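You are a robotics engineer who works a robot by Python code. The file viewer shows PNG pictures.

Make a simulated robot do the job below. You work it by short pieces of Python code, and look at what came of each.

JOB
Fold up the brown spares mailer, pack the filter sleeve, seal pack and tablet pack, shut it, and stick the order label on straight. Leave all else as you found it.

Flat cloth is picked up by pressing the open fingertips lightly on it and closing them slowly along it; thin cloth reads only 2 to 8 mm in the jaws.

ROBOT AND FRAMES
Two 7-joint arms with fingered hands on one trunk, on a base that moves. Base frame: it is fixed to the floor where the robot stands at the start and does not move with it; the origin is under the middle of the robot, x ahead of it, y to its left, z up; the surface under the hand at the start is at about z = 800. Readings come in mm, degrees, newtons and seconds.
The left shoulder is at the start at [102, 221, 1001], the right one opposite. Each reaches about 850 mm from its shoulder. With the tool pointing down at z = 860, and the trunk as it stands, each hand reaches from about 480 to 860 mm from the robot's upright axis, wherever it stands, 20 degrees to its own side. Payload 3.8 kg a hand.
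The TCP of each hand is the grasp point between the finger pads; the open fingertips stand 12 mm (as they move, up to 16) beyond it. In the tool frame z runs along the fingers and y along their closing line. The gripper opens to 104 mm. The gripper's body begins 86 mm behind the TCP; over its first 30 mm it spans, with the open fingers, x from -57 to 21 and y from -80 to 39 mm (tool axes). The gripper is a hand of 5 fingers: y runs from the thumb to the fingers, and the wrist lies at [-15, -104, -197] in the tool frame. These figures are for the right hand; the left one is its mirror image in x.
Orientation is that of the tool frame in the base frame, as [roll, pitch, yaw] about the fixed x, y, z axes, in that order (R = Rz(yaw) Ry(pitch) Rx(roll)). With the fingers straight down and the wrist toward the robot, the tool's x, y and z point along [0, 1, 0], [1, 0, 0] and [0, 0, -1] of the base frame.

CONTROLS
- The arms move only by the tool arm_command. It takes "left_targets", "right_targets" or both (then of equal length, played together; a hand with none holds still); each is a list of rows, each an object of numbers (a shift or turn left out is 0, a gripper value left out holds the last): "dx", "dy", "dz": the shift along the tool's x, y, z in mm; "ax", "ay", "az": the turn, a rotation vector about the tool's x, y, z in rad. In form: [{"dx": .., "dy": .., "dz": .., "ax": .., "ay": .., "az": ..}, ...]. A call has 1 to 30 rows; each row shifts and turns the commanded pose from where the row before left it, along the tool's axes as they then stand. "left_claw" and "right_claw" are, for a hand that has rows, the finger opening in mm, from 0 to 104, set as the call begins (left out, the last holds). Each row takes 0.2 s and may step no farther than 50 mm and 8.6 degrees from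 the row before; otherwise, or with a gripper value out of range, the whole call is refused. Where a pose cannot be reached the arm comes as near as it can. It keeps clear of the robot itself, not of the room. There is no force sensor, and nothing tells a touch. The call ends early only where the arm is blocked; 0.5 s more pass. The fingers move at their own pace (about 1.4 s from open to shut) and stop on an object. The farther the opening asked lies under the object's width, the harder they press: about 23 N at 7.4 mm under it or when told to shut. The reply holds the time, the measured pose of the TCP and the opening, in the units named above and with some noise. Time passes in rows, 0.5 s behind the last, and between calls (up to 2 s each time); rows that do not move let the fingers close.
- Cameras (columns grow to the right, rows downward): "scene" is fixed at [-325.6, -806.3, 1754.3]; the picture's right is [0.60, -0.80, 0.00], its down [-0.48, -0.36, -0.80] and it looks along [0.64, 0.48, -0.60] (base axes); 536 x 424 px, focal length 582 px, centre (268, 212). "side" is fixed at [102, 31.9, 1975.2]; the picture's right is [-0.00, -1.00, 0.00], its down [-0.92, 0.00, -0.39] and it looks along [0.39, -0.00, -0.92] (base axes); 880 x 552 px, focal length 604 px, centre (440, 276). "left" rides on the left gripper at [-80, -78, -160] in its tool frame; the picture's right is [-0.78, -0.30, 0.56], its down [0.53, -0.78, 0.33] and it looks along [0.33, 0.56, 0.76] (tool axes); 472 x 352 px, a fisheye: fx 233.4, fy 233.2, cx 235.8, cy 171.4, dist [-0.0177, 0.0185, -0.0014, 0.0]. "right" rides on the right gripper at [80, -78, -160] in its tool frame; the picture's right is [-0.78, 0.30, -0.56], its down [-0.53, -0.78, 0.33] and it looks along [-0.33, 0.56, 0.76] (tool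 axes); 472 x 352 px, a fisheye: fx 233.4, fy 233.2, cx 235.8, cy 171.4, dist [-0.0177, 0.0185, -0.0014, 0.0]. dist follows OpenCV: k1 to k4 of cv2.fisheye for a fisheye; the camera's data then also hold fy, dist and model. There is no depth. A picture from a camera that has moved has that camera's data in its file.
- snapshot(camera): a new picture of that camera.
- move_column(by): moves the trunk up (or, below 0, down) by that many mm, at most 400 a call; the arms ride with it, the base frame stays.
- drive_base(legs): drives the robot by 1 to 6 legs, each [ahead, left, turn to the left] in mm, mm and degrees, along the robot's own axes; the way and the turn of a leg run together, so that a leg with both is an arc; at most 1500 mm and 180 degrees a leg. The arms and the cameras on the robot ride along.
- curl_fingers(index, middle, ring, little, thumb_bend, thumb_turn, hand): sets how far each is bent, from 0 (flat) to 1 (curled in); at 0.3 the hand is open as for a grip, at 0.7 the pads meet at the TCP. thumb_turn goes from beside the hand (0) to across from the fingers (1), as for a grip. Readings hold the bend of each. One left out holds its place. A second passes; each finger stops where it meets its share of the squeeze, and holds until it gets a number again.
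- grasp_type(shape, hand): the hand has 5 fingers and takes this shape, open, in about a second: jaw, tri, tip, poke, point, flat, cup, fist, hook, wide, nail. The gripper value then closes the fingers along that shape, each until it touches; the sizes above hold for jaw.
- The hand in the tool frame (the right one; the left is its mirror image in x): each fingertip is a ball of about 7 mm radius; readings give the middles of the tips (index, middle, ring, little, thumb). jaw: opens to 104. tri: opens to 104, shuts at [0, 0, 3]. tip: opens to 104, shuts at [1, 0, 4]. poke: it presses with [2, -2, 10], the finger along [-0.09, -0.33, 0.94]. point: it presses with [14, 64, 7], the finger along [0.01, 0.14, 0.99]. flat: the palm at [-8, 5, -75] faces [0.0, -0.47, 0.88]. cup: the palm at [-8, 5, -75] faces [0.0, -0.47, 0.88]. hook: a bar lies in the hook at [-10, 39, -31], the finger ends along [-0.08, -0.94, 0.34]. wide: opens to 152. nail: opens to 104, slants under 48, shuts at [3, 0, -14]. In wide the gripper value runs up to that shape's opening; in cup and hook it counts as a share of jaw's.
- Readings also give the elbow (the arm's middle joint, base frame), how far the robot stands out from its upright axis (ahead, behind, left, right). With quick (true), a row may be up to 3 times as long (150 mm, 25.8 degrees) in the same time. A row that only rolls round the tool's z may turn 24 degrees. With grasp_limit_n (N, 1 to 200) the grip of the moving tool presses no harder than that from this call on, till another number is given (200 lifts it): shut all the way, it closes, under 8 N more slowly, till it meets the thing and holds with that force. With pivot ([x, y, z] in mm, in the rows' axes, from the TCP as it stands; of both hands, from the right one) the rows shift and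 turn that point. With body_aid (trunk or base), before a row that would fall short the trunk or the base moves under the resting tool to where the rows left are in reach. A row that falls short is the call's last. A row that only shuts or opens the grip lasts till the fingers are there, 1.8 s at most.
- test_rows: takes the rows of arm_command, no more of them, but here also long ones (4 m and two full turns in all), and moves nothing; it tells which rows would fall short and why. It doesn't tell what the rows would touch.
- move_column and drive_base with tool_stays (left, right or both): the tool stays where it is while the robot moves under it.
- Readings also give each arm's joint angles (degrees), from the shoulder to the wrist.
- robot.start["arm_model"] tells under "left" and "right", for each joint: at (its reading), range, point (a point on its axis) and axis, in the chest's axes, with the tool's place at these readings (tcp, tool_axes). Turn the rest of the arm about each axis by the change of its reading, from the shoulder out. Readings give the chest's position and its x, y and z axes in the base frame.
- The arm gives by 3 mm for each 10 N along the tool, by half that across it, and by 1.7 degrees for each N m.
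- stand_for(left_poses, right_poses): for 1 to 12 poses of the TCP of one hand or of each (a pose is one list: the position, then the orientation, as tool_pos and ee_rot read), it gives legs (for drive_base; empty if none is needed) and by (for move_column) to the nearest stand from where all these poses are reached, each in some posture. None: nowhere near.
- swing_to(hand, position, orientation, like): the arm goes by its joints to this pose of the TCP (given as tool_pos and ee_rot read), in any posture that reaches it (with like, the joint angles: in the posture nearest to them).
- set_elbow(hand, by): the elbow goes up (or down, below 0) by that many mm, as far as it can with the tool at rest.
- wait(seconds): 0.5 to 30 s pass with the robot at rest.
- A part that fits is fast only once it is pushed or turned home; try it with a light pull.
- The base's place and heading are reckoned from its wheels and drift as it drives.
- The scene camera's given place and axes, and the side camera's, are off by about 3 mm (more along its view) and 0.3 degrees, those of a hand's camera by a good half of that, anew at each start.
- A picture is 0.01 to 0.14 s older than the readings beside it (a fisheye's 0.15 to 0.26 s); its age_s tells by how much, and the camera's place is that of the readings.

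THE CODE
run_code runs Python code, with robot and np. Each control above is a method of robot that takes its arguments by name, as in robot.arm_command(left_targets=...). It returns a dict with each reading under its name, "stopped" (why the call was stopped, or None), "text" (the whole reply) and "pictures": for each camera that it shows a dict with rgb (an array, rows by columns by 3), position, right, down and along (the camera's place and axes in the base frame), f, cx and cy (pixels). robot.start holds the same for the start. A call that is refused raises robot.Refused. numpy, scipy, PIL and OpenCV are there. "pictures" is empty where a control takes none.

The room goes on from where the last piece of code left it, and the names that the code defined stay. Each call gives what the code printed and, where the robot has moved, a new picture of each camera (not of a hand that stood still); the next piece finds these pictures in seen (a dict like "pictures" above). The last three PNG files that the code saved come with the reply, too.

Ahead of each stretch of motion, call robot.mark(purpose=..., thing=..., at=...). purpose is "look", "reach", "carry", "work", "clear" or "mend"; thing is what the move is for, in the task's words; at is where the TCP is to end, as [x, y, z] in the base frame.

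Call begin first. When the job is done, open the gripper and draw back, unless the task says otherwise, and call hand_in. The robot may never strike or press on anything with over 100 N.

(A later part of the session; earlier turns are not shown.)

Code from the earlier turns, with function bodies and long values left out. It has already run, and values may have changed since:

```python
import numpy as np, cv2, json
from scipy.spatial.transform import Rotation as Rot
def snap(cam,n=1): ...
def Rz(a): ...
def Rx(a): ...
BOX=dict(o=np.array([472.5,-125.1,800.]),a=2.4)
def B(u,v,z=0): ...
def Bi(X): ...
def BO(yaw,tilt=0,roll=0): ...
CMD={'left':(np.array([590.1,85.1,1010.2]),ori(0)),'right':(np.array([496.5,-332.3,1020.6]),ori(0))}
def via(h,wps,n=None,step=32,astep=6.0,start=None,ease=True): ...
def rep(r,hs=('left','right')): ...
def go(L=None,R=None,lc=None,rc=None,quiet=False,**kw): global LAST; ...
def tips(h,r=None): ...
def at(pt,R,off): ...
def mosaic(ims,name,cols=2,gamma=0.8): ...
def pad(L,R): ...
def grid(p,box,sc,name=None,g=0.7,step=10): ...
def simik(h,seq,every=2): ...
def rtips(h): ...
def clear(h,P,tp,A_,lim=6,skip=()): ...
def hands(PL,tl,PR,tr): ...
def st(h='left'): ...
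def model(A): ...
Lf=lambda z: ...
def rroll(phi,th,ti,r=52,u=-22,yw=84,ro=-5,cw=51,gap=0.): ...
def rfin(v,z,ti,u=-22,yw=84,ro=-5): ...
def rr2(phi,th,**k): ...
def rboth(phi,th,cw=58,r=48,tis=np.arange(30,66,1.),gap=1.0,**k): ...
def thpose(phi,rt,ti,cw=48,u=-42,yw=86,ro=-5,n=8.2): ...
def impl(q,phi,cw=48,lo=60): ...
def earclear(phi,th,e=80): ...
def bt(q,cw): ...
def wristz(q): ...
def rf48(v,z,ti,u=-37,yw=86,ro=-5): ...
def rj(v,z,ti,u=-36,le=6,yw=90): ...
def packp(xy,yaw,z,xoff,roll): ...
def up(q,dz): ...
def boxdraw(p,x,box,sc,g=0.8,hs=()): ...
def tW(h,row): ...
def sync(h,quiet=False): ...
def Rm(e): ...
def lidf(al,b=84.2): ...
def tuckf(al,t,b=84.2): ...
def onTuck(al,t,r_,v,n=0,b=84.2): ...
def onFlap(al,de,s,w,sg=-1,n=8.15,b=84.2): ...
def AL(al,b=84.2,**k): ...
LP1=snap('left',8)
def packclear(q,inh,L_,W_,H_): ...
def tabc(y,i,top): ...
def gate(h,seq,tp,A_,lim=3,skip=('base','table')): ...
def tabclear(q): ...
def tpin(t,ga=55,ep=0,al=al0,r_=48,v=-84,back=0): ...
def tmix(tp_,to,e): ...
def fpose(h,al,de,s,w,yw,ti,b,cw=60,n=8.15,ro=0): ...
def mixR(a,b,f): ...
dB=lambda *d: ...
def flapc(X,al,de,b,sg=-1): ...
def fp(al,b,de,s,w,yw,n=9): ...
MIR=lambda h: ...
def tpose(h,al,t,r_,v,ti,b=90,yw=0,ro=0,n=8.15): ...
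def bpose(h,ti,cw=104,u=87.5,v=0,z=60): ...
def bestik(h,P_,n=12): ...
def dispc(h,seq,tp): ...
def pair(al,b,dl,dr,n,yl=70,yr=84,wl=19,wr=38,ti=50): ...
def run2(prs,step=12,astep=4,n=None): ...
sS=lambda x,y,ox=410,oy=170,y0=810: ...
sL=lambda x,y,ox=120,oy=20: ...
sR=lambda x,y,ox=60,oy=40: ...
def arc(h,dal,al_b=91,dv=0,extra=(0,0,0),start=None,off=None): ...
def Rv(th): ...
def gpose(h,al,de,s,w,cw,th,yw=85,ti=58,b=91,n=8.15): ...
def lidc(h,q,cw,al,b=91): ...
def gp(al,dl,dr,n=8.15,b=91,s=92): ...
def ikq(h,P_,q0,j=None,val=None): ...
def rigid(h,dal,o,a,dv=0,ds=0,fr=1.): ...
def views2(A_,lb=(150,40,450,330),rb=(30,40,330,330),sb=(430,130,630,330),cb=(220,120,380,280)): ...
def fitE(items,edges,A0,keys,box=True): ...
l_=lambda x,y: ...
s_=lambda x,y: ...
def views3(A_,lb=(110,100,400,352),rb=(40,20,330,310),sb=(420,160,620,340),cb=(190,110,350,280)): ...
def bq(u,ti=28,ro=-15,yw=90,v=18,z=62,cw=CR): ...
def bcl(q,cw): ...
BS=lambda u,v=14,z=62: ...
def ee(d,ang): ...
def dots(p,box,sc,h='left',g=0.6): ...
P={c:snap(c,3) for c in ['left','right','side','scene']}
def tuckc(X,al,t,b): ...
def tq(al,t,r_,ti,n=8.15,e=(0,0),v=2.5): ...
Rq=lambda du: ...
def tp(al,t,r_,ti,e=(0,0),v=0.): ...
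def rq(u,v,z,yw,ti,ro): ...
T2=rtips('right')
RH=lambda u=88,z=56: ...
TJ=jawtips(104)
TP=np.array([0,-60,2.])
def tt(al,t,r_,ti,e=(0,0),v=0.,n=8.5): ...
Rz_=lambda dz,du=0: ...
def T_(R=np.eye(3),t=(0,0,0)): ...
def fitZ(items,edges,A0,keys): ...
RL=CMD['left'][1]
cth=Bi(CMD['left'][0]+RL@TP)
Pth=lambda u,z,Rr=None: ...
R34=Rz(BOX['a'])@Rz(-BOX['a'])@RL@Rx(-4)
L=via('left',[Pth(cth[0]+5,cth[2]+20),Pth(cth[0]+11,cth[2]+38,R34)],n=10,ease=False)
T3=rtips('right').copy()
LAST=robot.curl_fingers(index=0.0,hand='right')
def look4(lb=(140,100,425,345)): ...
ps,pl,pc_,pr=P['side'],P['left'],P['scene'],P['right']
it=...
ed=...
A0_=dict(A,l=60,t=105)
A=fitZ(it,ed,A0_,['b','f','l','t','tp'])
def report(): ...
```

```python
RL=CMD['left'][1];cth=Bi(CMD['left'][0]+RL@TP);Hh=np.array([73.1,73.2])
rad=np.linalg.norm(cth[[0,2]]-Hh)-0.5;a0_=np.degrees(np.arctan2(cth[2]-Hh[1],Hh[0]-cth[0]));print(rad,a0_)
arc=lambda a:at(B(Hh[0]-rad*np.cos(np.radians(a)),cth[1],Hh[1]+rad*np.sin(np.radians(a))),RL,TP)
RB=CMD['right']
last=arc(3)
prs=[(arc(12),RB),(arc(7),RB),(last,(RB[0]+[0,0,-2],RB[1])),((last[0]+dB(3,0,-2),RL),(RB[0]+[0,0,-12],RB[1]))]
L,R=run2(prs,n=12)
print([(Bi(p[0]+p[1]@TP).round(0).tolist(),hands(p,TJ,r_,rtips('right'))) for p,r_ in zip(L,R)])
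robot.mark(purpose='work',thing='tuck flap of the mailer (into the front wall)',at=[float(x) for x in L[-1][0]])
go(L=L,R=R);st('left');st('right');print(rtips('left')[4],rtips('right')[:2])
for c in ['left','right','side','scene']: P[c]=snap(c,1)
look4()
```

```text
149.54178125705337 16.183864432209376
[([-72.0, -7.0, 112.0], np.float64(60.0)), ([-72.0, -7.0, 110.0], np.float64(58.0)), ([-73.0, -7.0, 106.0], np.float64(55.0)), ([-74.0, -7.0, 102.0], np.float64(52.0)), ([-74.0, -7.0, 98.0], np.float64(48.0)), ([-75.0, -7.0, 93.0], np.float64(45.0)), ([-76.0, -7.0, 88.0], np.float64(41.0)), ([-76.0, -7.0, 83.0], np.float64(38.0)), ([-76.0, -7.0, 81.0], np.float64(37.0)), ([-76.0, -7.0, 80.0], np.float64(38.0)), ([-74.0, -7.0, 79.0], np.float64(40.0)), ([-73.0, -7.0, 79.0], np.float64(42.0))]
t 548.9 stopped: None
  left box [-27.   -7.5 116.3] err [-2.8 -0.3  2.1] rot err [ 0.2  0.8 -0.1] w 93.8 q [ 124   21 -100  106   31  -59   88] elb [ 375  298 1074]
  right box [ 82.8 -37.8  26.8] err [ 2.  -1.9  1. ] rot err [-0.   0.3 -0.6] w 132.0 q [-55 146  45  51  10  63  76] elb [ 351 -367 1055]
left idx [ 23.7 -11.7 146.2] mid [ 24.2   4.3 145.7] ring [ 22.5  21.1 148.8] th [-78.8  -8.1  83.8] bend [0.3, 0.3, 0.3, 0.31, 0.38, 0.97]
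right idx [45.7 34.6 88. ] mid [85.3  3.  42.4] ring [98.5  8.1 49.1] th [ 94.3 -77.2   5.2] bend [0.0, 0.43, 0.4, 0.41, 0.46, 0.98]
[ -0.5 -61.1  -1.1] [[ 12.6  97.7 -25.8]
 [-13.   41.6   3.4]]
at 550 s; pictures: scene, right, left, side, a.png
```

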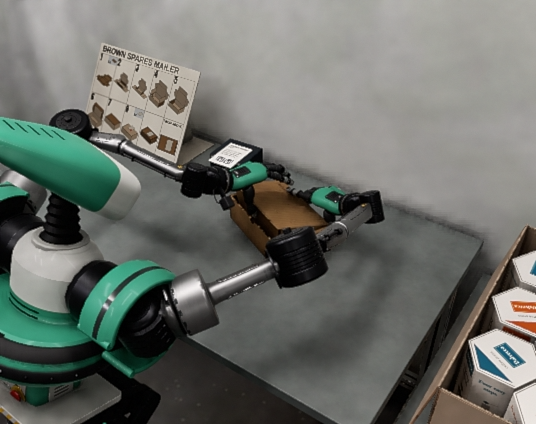

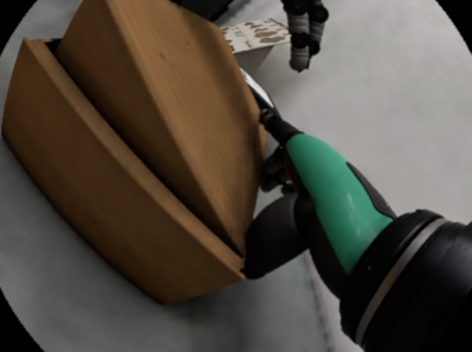

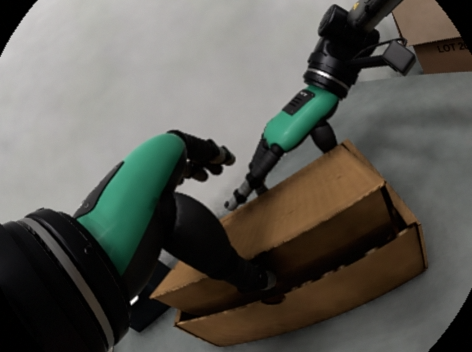

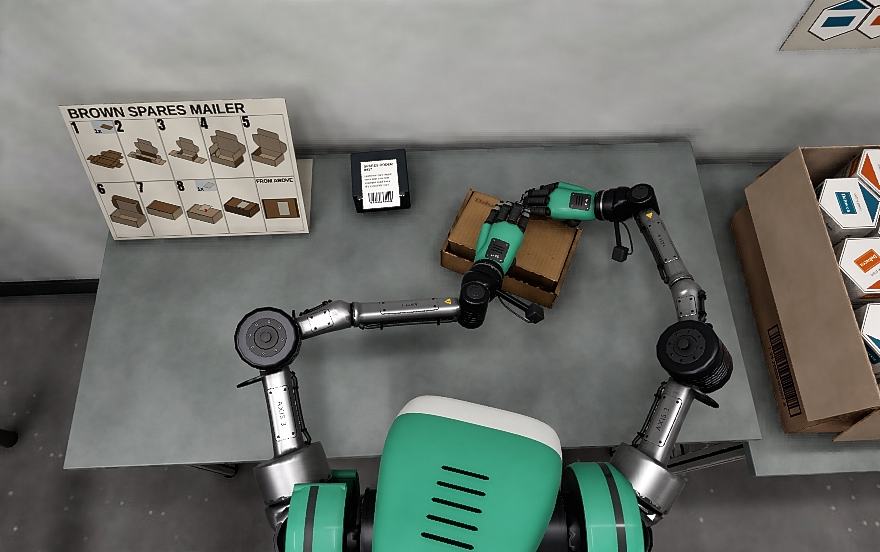

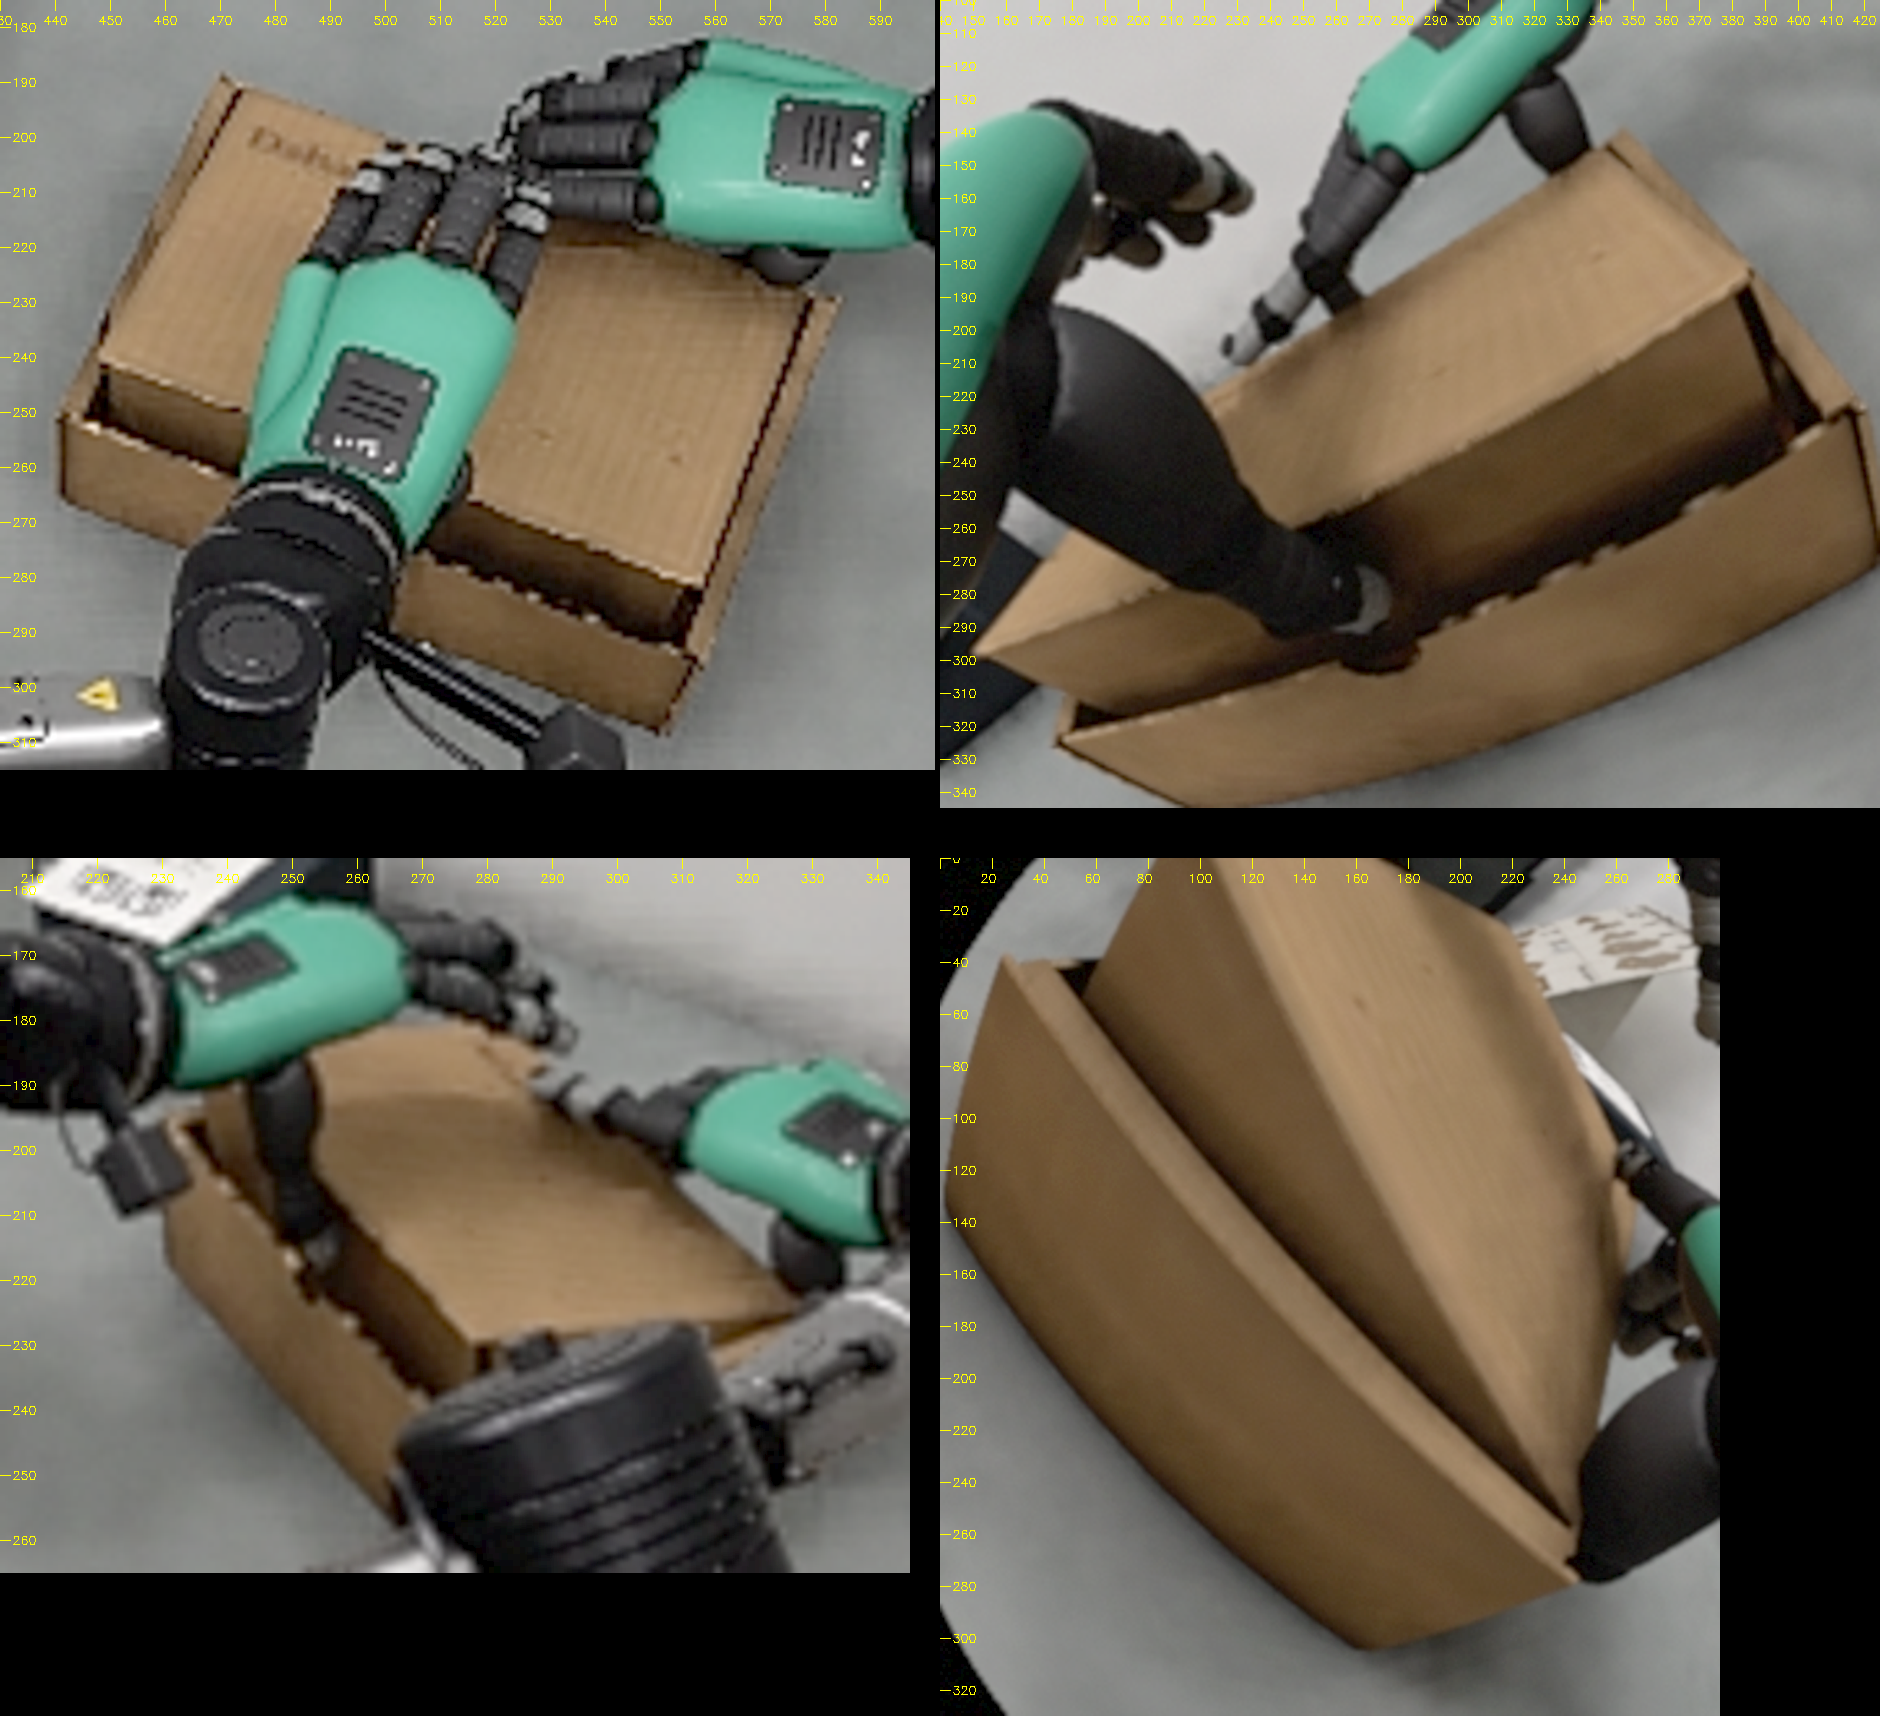

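```python
ps,pl,pc_,pr=P['side'],P['left'],P['scene'],P['right']
it=[((ps,550.5,308.3),'f',0),((ps,556,295),'f',1),((ps,441.3,251),'f',2),((ps,441.5,265.3),'f',3),((ps,557.5,282.3),'l',1),((ps,448.3,239.7),'l',2),((ps,576.8,229.7),'l',0),((ps,474.2,191.8),'l',3),((pl,417,223),'f',1),((pl,176,324),'f',2),((pl,385.5,182),'l',1),((pl,150,298),'l',2),((pl,341,144.5),'l',0),((pr,243,255),'l',0),((pr,24,39),'f',1),((pr,2,130),'f',0),((pc_,230.7,216),'f',3),((pc_,277,229.7),'l',1)]
ed=[((pl,300,232.5),'l',1,2),((pl,387,205),'t',0,1),((pl,392,220),'t',0,1),((pl,172,309.5),'t',6,7),((pc_,248,238),'f',0,3),((pl,340,268),'f',1,2),((pl,230,310.5),'f',1,2),((pl,340,310),'f',0,3)]
A0_=dict(A,l=72,t=105,tp=0);BOX['o'][2]=801
A=fitZ(it,ed,A0_,['b','f','l','t','tp']);report()
views3(A,lb=(140,90,430,350),rb=(0,0,310,310))
```

```text
[ 645.  -116.   803.2] -23.1 {'b': 92.4, 'f': 91.7, 'l': 70.5, 't': 110.2, 'tp': -0.5} alpha 17.1 res [-0.5 -0.7  0.5 -0.8  1.7 -0.5  1.   0.6  0.  -1.2  0.1 -0.2 -0.  -1.6  0.9 -0.8 -2.8  1.4 -0.1 -0.  -0.5 -0.1 -1.4  0.1 -1.7 -0.  -0.6  0.   3.5 -1.4 -0.3  2.4  0.4  1.5  1.  -1.4 -1.1 -0.9 -1.2
  0.6  1.   0.1 -0.5 -5.1]
f [[-79.0, -1.4], [-77.5, 71.9]] l [[75.3, 73.4], [-71.4, 117.1]] edge [-67.1 -89.   48.7] b [  79.  -120.3   -0. ]
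left idx [ 26.5  -9.9 154.8] mid [ 27.2   6.1 154.2] ring [ 25.6  22.9 157.4] th [-75.9  -5.3  92.3] bend [0.3, 0.3, 0.3, 0.31, 0.38, 0.97]
right idx [49.  36.2 96.6] mid [88.3  4.1 51. ] ring [101.5   9.1  57.7] th [ 96.5 -76.1  13.8] bend [0.0, 0.43, 0.4, 0.41, 0.46, 0.98]
r,n 24.46155543923057 6.117750476414643 cmd thumb [-70.4  -4.5  87.6]
at 550 s; pictures: a.png
```

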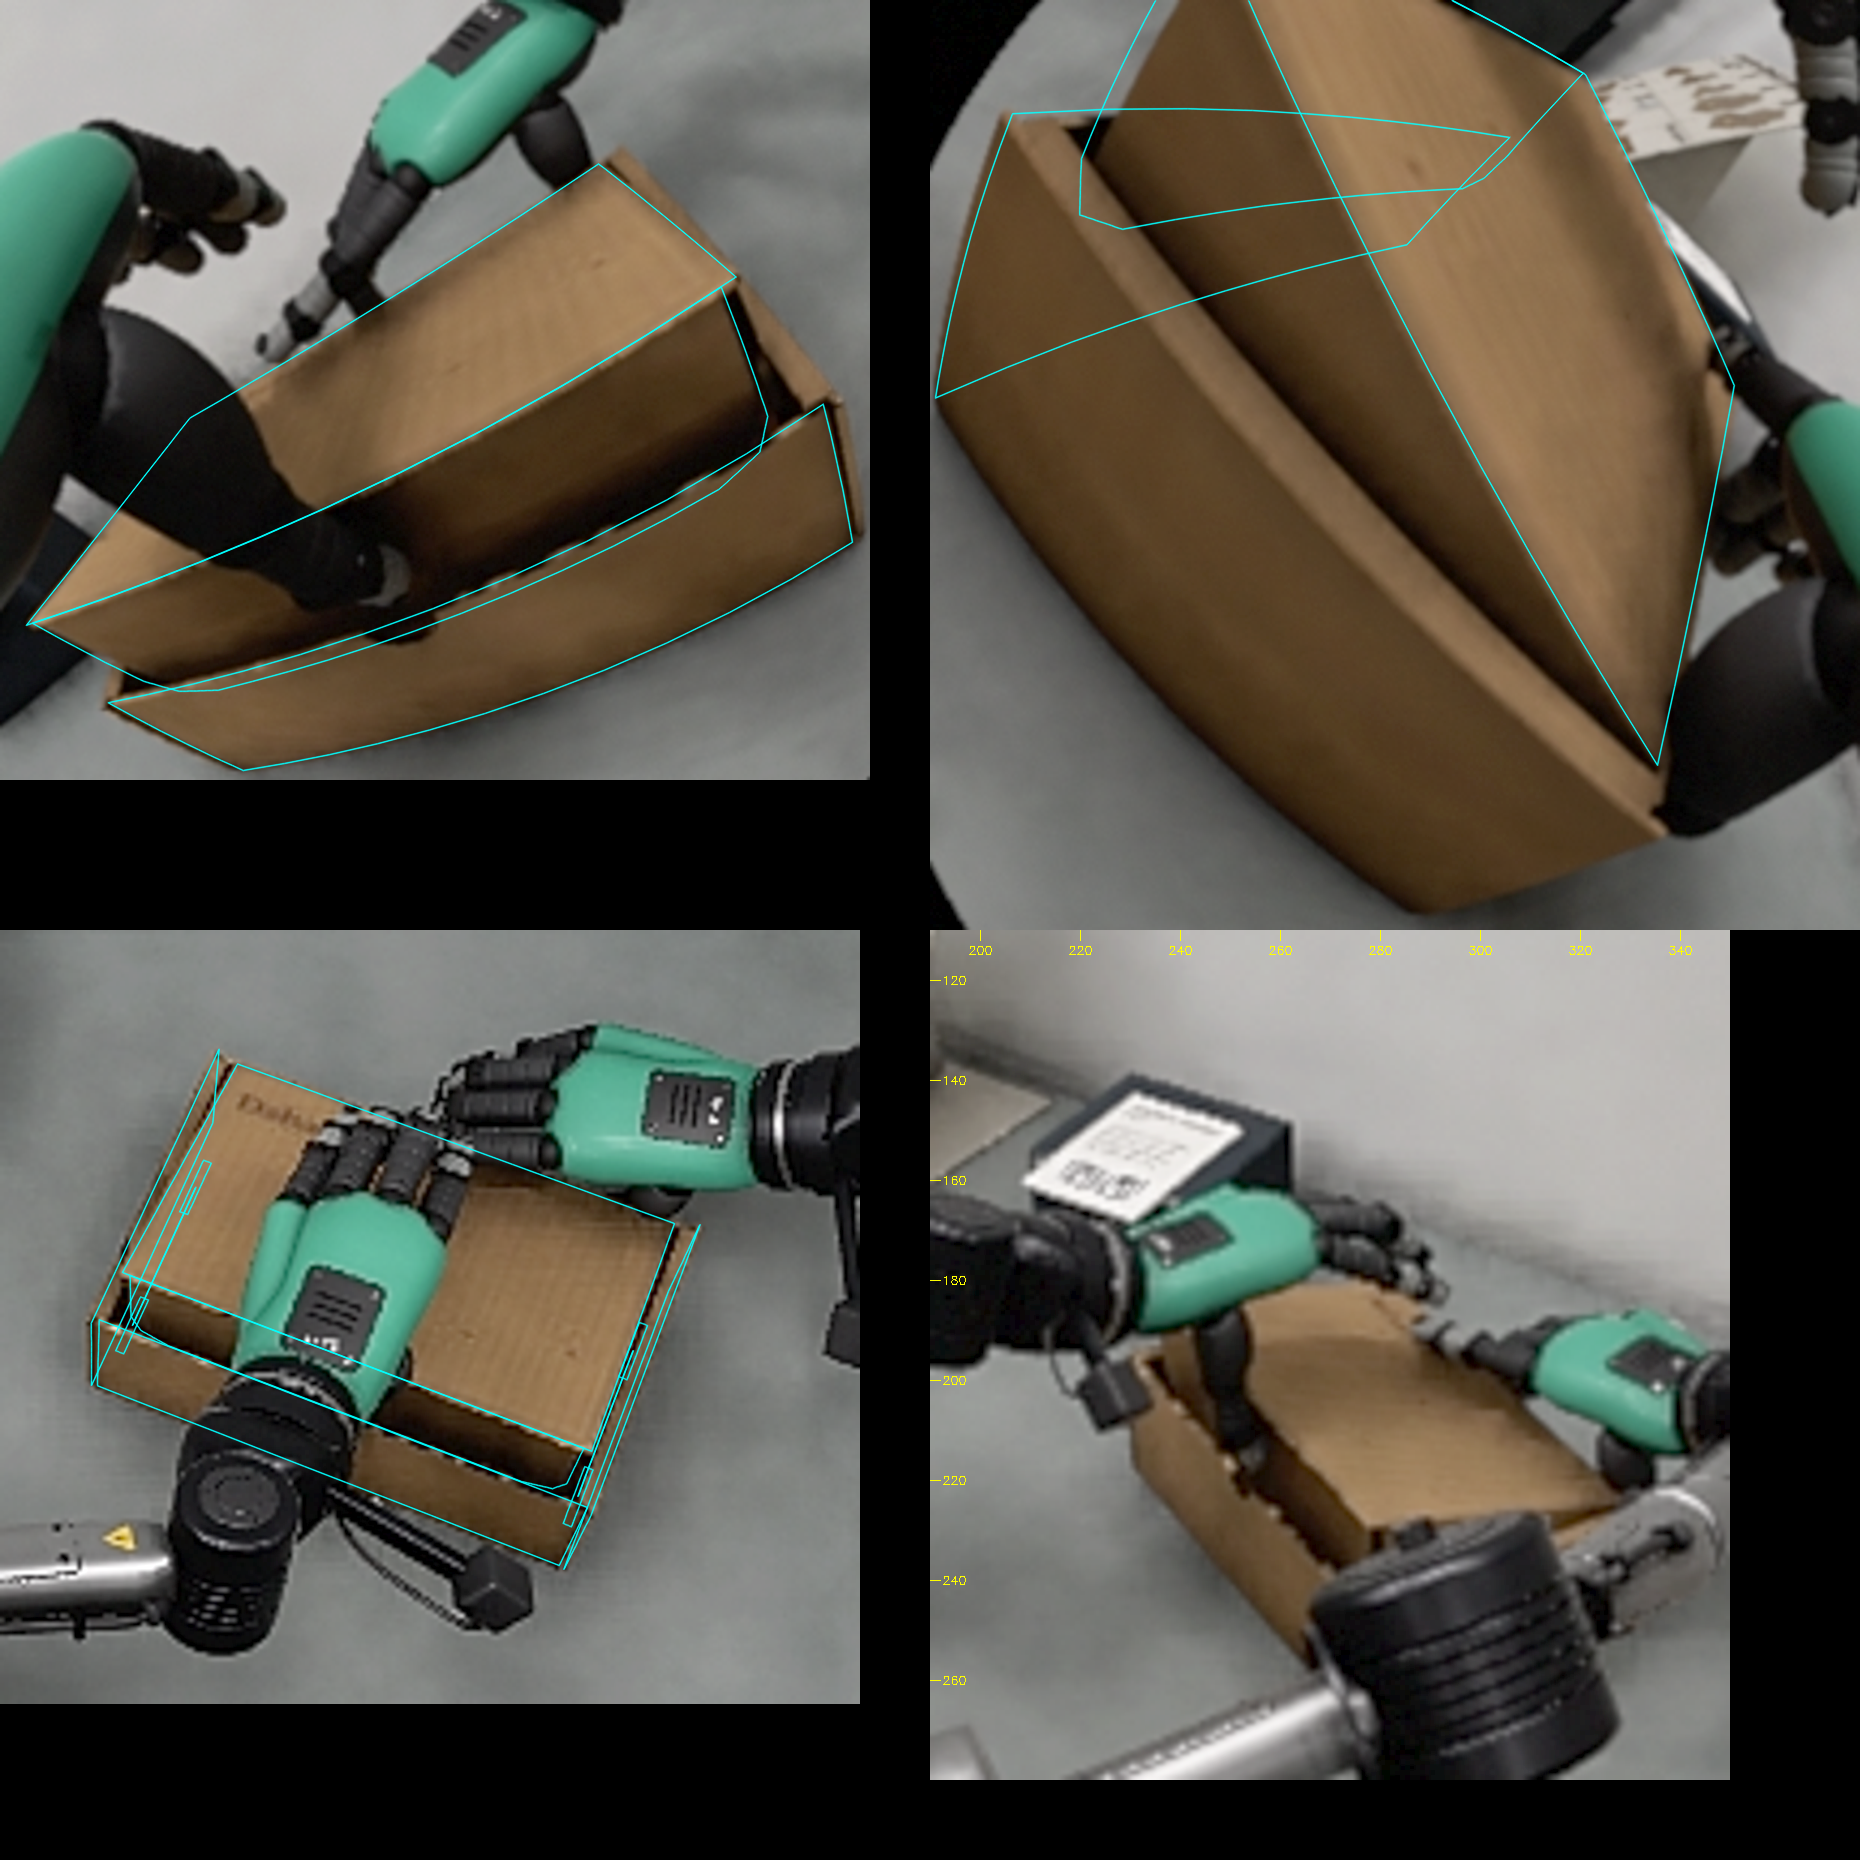

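```python
A['tp']=0;BOX['o'][2]=802
cth=Bi(CMD['left'][0]+CMD['left'][1]@TP);print(cth)
th=lambda u,z,ti,v=-2.:at(B(u,v,z),BO(0,ti),TP)
T3=rtips('right');RB=CMD['right'];cm=Bi(RB[0]+RB[1]@T2[1]);print(cm)
Lw=[th(-83,93,34,-4),th(-87,117,32,-3),th(-76,137,29),th(-56,133,26),th(-55,120,24)]
Rw=[RB,(RB[0]+dB(4,0,8),RB[1]),rq(90,-10,100,101,24,-9),rq(75,-70,135,92,20,-6),rq(55,-110,145,85,16,-3)]
L1,R1=run2(list(zip(Lw,Rw)),n=9)
L2=via('left',[th(-57.5,100,24),th(-59,85,24),th(-59,73,24)],start=L1[-1],n=9)
R2=via('right',[rq(35,-135,145,75,12,0)],start=R1[-1],n=3)
L=L1+L2;R=R1+R2;L,R=pad(L,R)
for l,r_ in zip(L,R): print(Bi(l[0]+l[1]@TP).round(0),Bi(r_[0]+r_[1]@T2[1]).round(0),hands(l,TJ,r_,T3),clear('right',r_,T3,A,3)[:2],clear('left',l,TJ,A,3)[:1])
simik('right',R[:12],3)
```

```text
[-70.4  -4.5  88.7]
[82.5  7.2 52. ]
[-84.  -4.  95.] [83.  7. 52.] 52.0 [(-3.1, 'b', 'mi2'), (-3.1, 'b', 'miT')] []
[-87.  -3. 117.] [86.  7. 60.] 65.0 [(2.1, 'b', 'miT'), (2.1, 'l', 'miT')] []
[-83.  -3. 131.] [89.  0. 81.] 55.0 [] []
[-74.  -2. 137.] [ 90. -14. 105.] 33.0 [] []
[-64.  -2. 136.] [ 86. -36. 120.] 13.0 [] []
[-57.  -2. 134.] [ 78. -61. 132.] 4.0 [] []
[-55.  -2. 131.] [ 71. -81. 139.] 17.0 [] []
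[-55.  -2. 126.] [ 63. -96. 143.] 29.0 [] []
[-55.  -2. 120.] [  55. -110.  145.] 40.0 [] [(-1.0, 'l', 'thT')]
[-55.  -2. 116.] [  49. -117.  145.] 45.0 [] [(-4.6, 'l', 'thT')]
[-56.  -2. 112.] [  41. -128.  145.] 54.0 [] [(-7.5, 'l', 'thT')]
[-57.  -2. 107.] [  35. -135.  145.] 59.0 [] [(-6.8, 'l', 'thT')]
[-57.  -2. 100.] [  35. -135.  145.] 59.0 [] [(-8.7, 'l', 'thT')]
[-58.  -2.  93.] [  35. -135.  145.] 60.0 [] [(-8.2, 'l', 'th2')]
[-59.  -2.  86.] [  35. -135.  145.] 61.0 [] [(-10.0, 'l', 'th2')]
[-59.  -2.  81.] [  35. -135.  145.] 63.0 [] [(-10.7, 'l', 'th2')]
[-59.  -2.  77.] [  35. -135.  145.] 64.0 [] [(-10.3, 'l', 'th2')]
[-59.  -2.  73.] [  35. -135.  145.] 65.0 [] [(-9.1, 'l', 'th2')]
0 [-55. 146.  45.  51.  10.  63.  75.] 0.0 [ 350. -367. 1056.]
3 [-45. 141.  42.  60.   8.  58.  82.] 0.0 [ 325. -389. 1091.]
6 [-25. 132.  30.  77.   0.  53.  95.] 0.0 [ 261. -429. 1135.]
9 [-10. 129.  19.  88.  -5.  49. 106.] 0.0 [ 218. -442. 1157.]
11 [ -0. 130.  10.  95.  -7.  44. 115.] 0.0 [ 191. -441. 1176.]
at 550 s; pictures: none, as the robot has not moved
```

```python
Lw=[th(-83,93,34,-4),th(-87,117,35,-3),th(-76,137,35),th(-56,134,32),th(-55,120,27)]
Rw=[RB,(RB[0]+dB(4,0,10),RB[1]),rq(91,-25,88,102,24,-9),rq(84,-85,108,95,21,-7),rq(62,-125,130,85,16,-3)]
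L1,R1=run2(list(zip(Lw,Rw)),n=9)
L2=via('left',[th(-57.5,100,24),th(-59,85,24),th(-59,73,24)],start=L1[-1],n=9)
R2=via('right',[rq(35,-140,140,75,12,0)],start=R1[-1],n=3)
L=L1+L2;R=R1+R2;L,R=pad(L,R)
hm=[hands(l,TJ,r_,T3) for l,r_ in zip(L,R)];cr=[clear('right',r_,T3,A,3)[:1] for r_ in R[:12]];print(hm,cr)
if min(hm)>=15 and all((not c) or c[0][0]>0 for c in cr[1:]):
    robot.mark(purpose='work',thing='lid of the mailer (press it home)',at=[float(x) for x in L[-1][0]])
    go(L=L,R=R);st('left');st('right');print(rtips('left')[4])
    for c in ['left','right','side','scene']: P[c]=snap(c,1)
    look4()
```

```text
[np.float64(53.0), np.float64(68.0), np.float64(69.0), np.float64(60.0), np.float64(49.0), np.float64(46.0), np.float64(47.0), np.float64(51.0), np.float64(57.0), np.float64(59.0), np.float64(62.0), np.float64(65.0), np.float64(64.0), np.float64(65.0), np.float64(65.0), np.float64(66.0), np.float64(67.0), np.float64(68.0)] [[(-3.2, 'b', 'mi2')], [(1.8, 'b', 'miT')], [], [], [], [], [], [], [], [], [], []]
t 555.0 stopped: None
  left box [ -5.8  -3.  102.8] err [-1.1 -0.6  3.6] rot err [ 0.2  0.4 -0.1] w 101.8 q [ 125   16 -101   95   46  -54   77] elb [ 382  276 1078]
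  right box [  12.4 -180.6  135.1] err [-0.8 -0.5  0.9] rot err [0.1 0.  0. ] w 130.6 q [  0 127  12  96 -12  45 117] elb [ 191 -451 1163]
left idx [ 49.2  -8.3 123.9] mid [ 49.9   7.6 123.2] ring [ 49.1  24.5 126.6] th [-59.1  -2.6  77. ] bend [0.3, 0.3, 0.3, 0.31, 0.3, 0.97]
right idx [ 24.  -92.1 179.3] mid [  34.8 -141.3  139.9] ring [  50.3 -144.1  144.9] th [   1.  -223.7  122.4] bend [0.0, 0.41, 0.4, 0.41, 0.46, 0.98]
[ -0.3 -59.2   2.3]
at 555 s; pictures: scene, right, left, side, a.png
```

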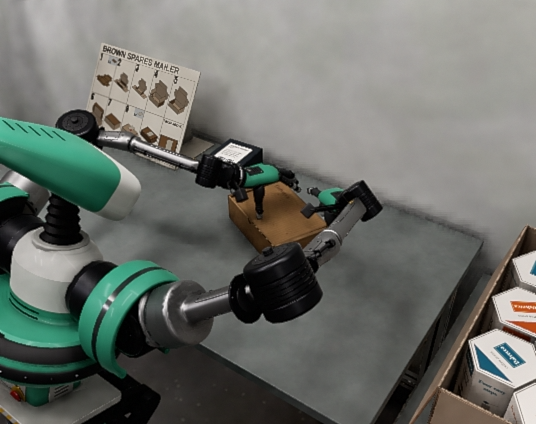

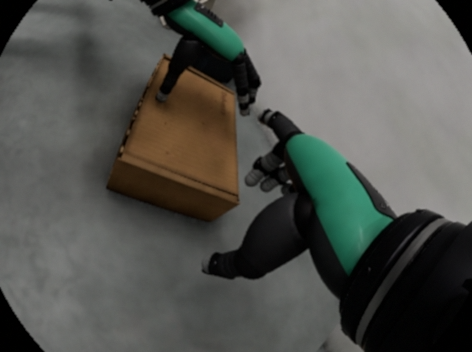

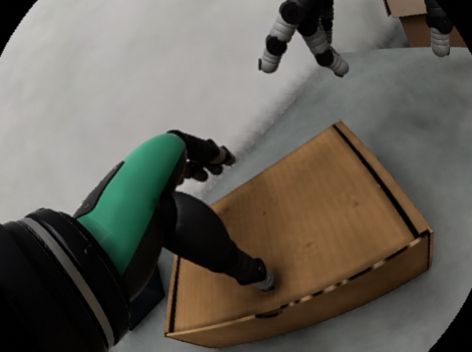

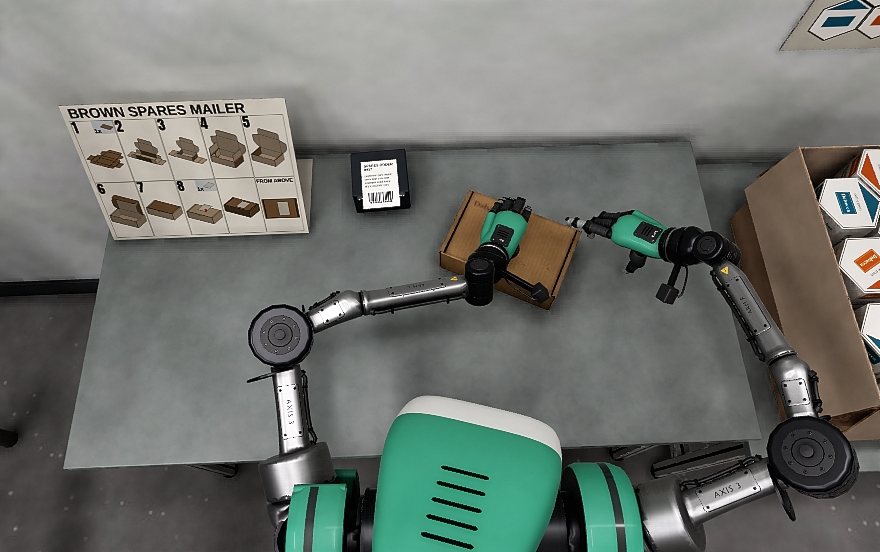

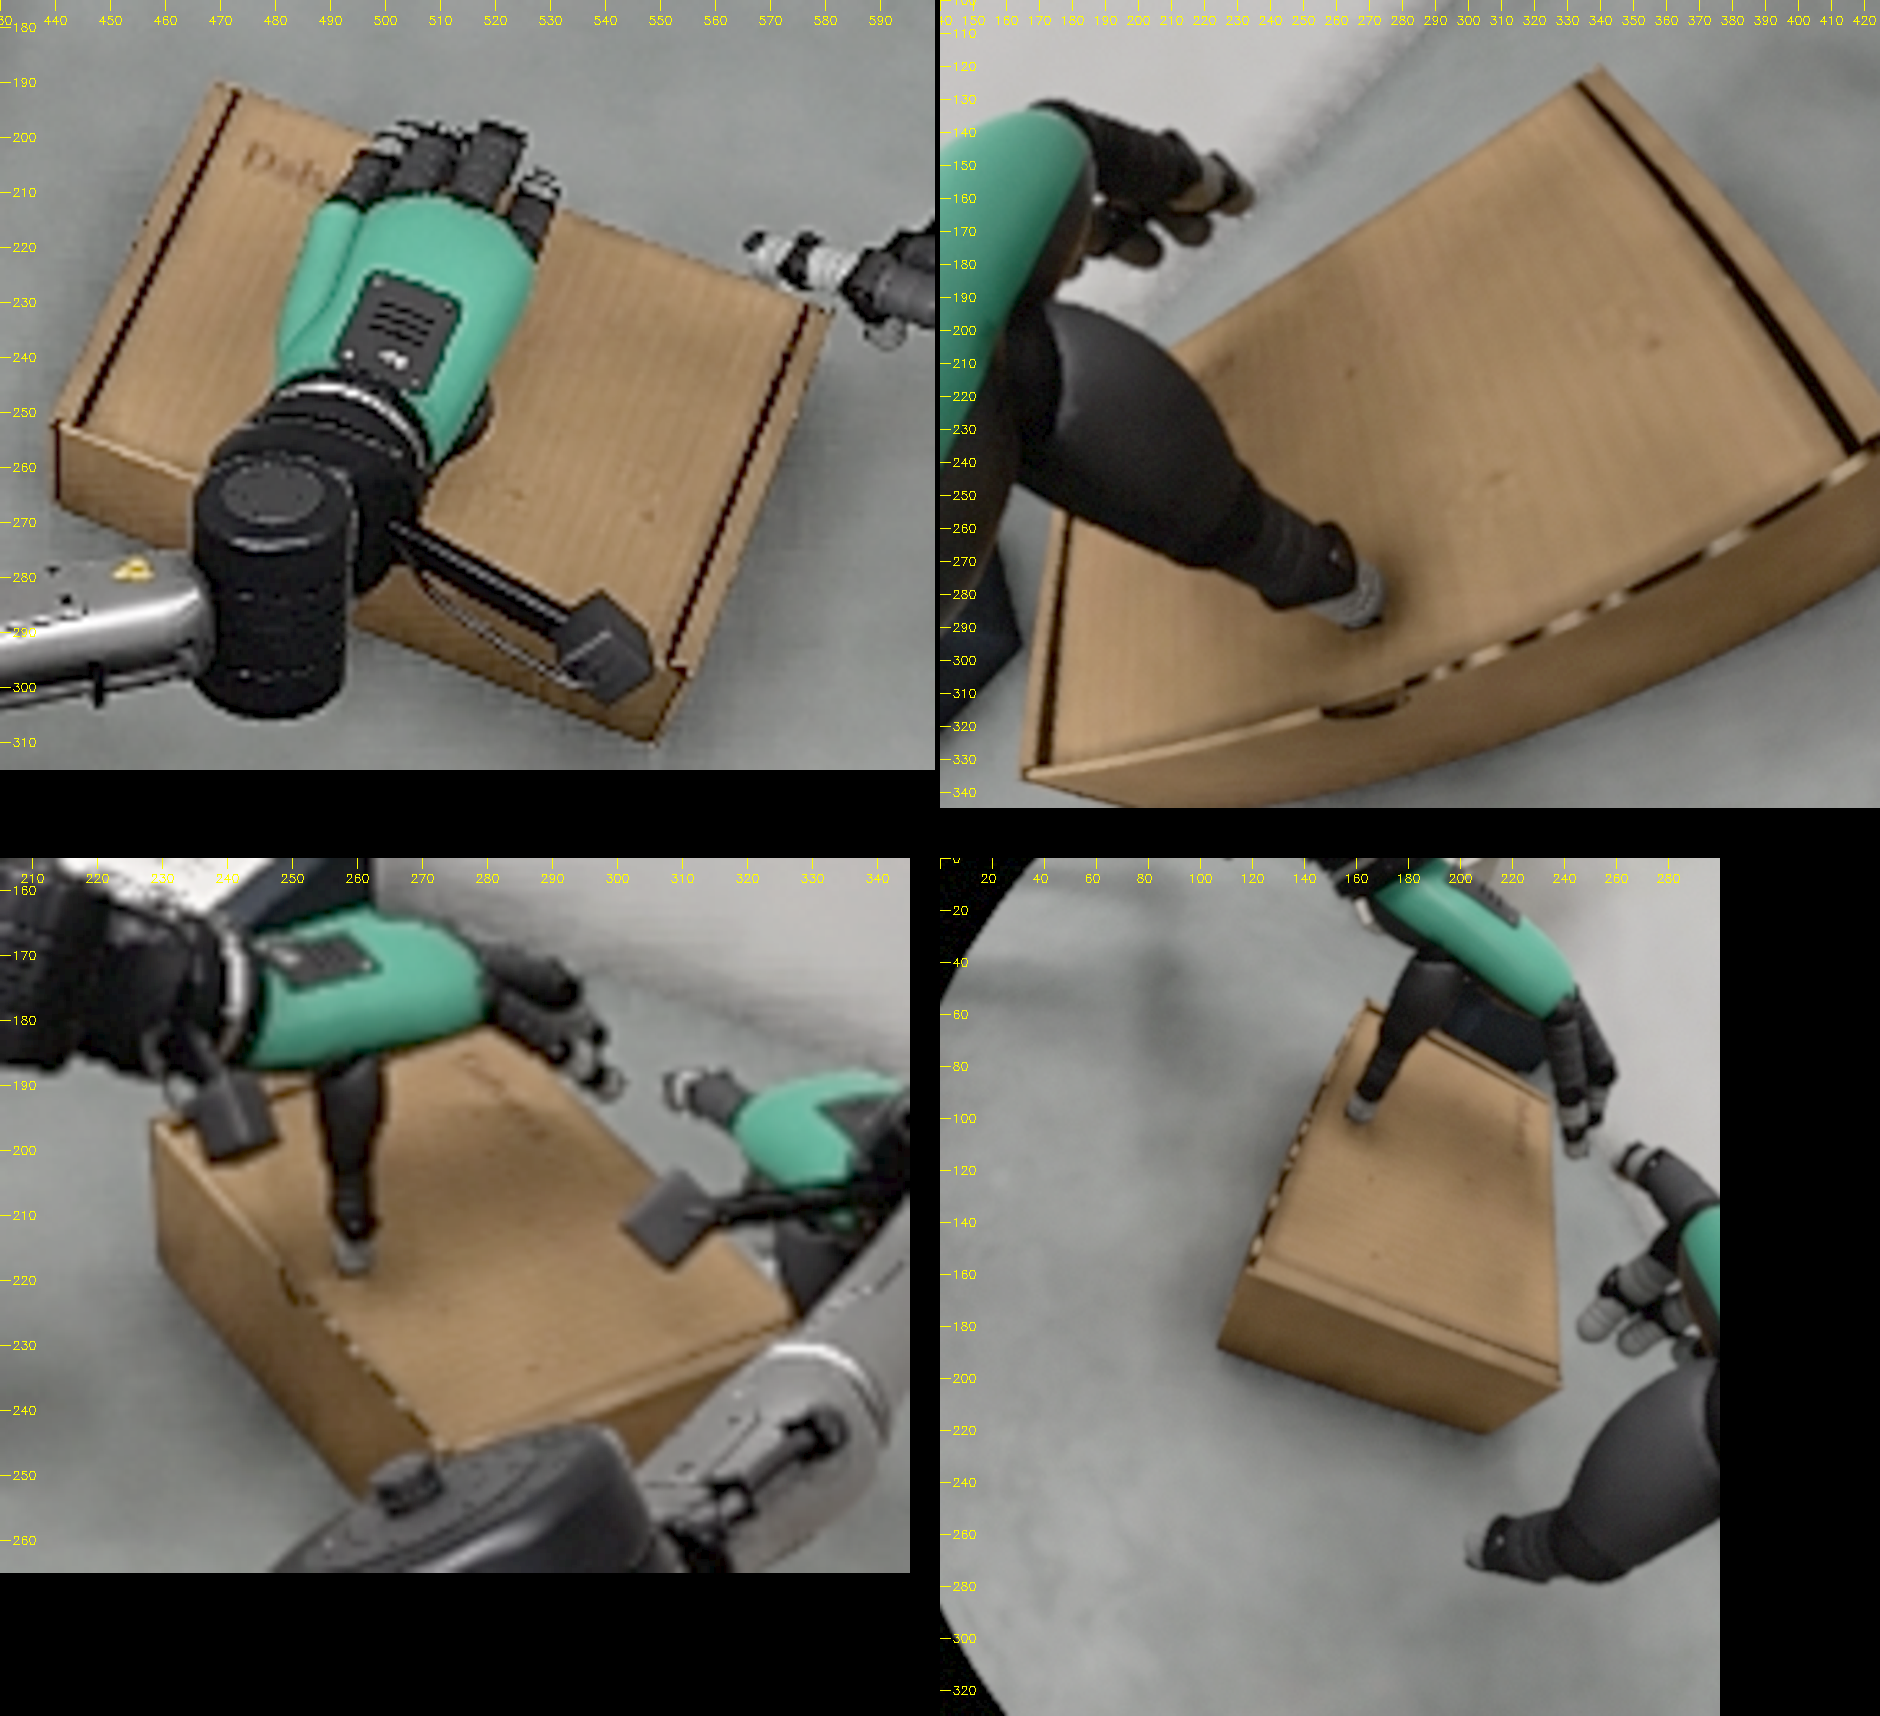

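```python
P['side']=snap('side',12);P['scene']=snap('scene',8)
mosaic([grid(P['side'],(165,170,315,240),6.2,step=10,g=1.0),grid(P['side'],(340,140,425,225),8,step=10,g=1.0),grid(LP1,(0,0,472,352),2,step=40,g=1.0),grid(P['scene'],(200,130,275,195),10,step=10,g=0.8)],'a.png',gamma=1.0)
print(LP1['position'],LP1['along'])
```

```text
[544.8 162.  976.5] [ 0.6 -0.2 -0.8]
at 555 s; pictures: a.png
```

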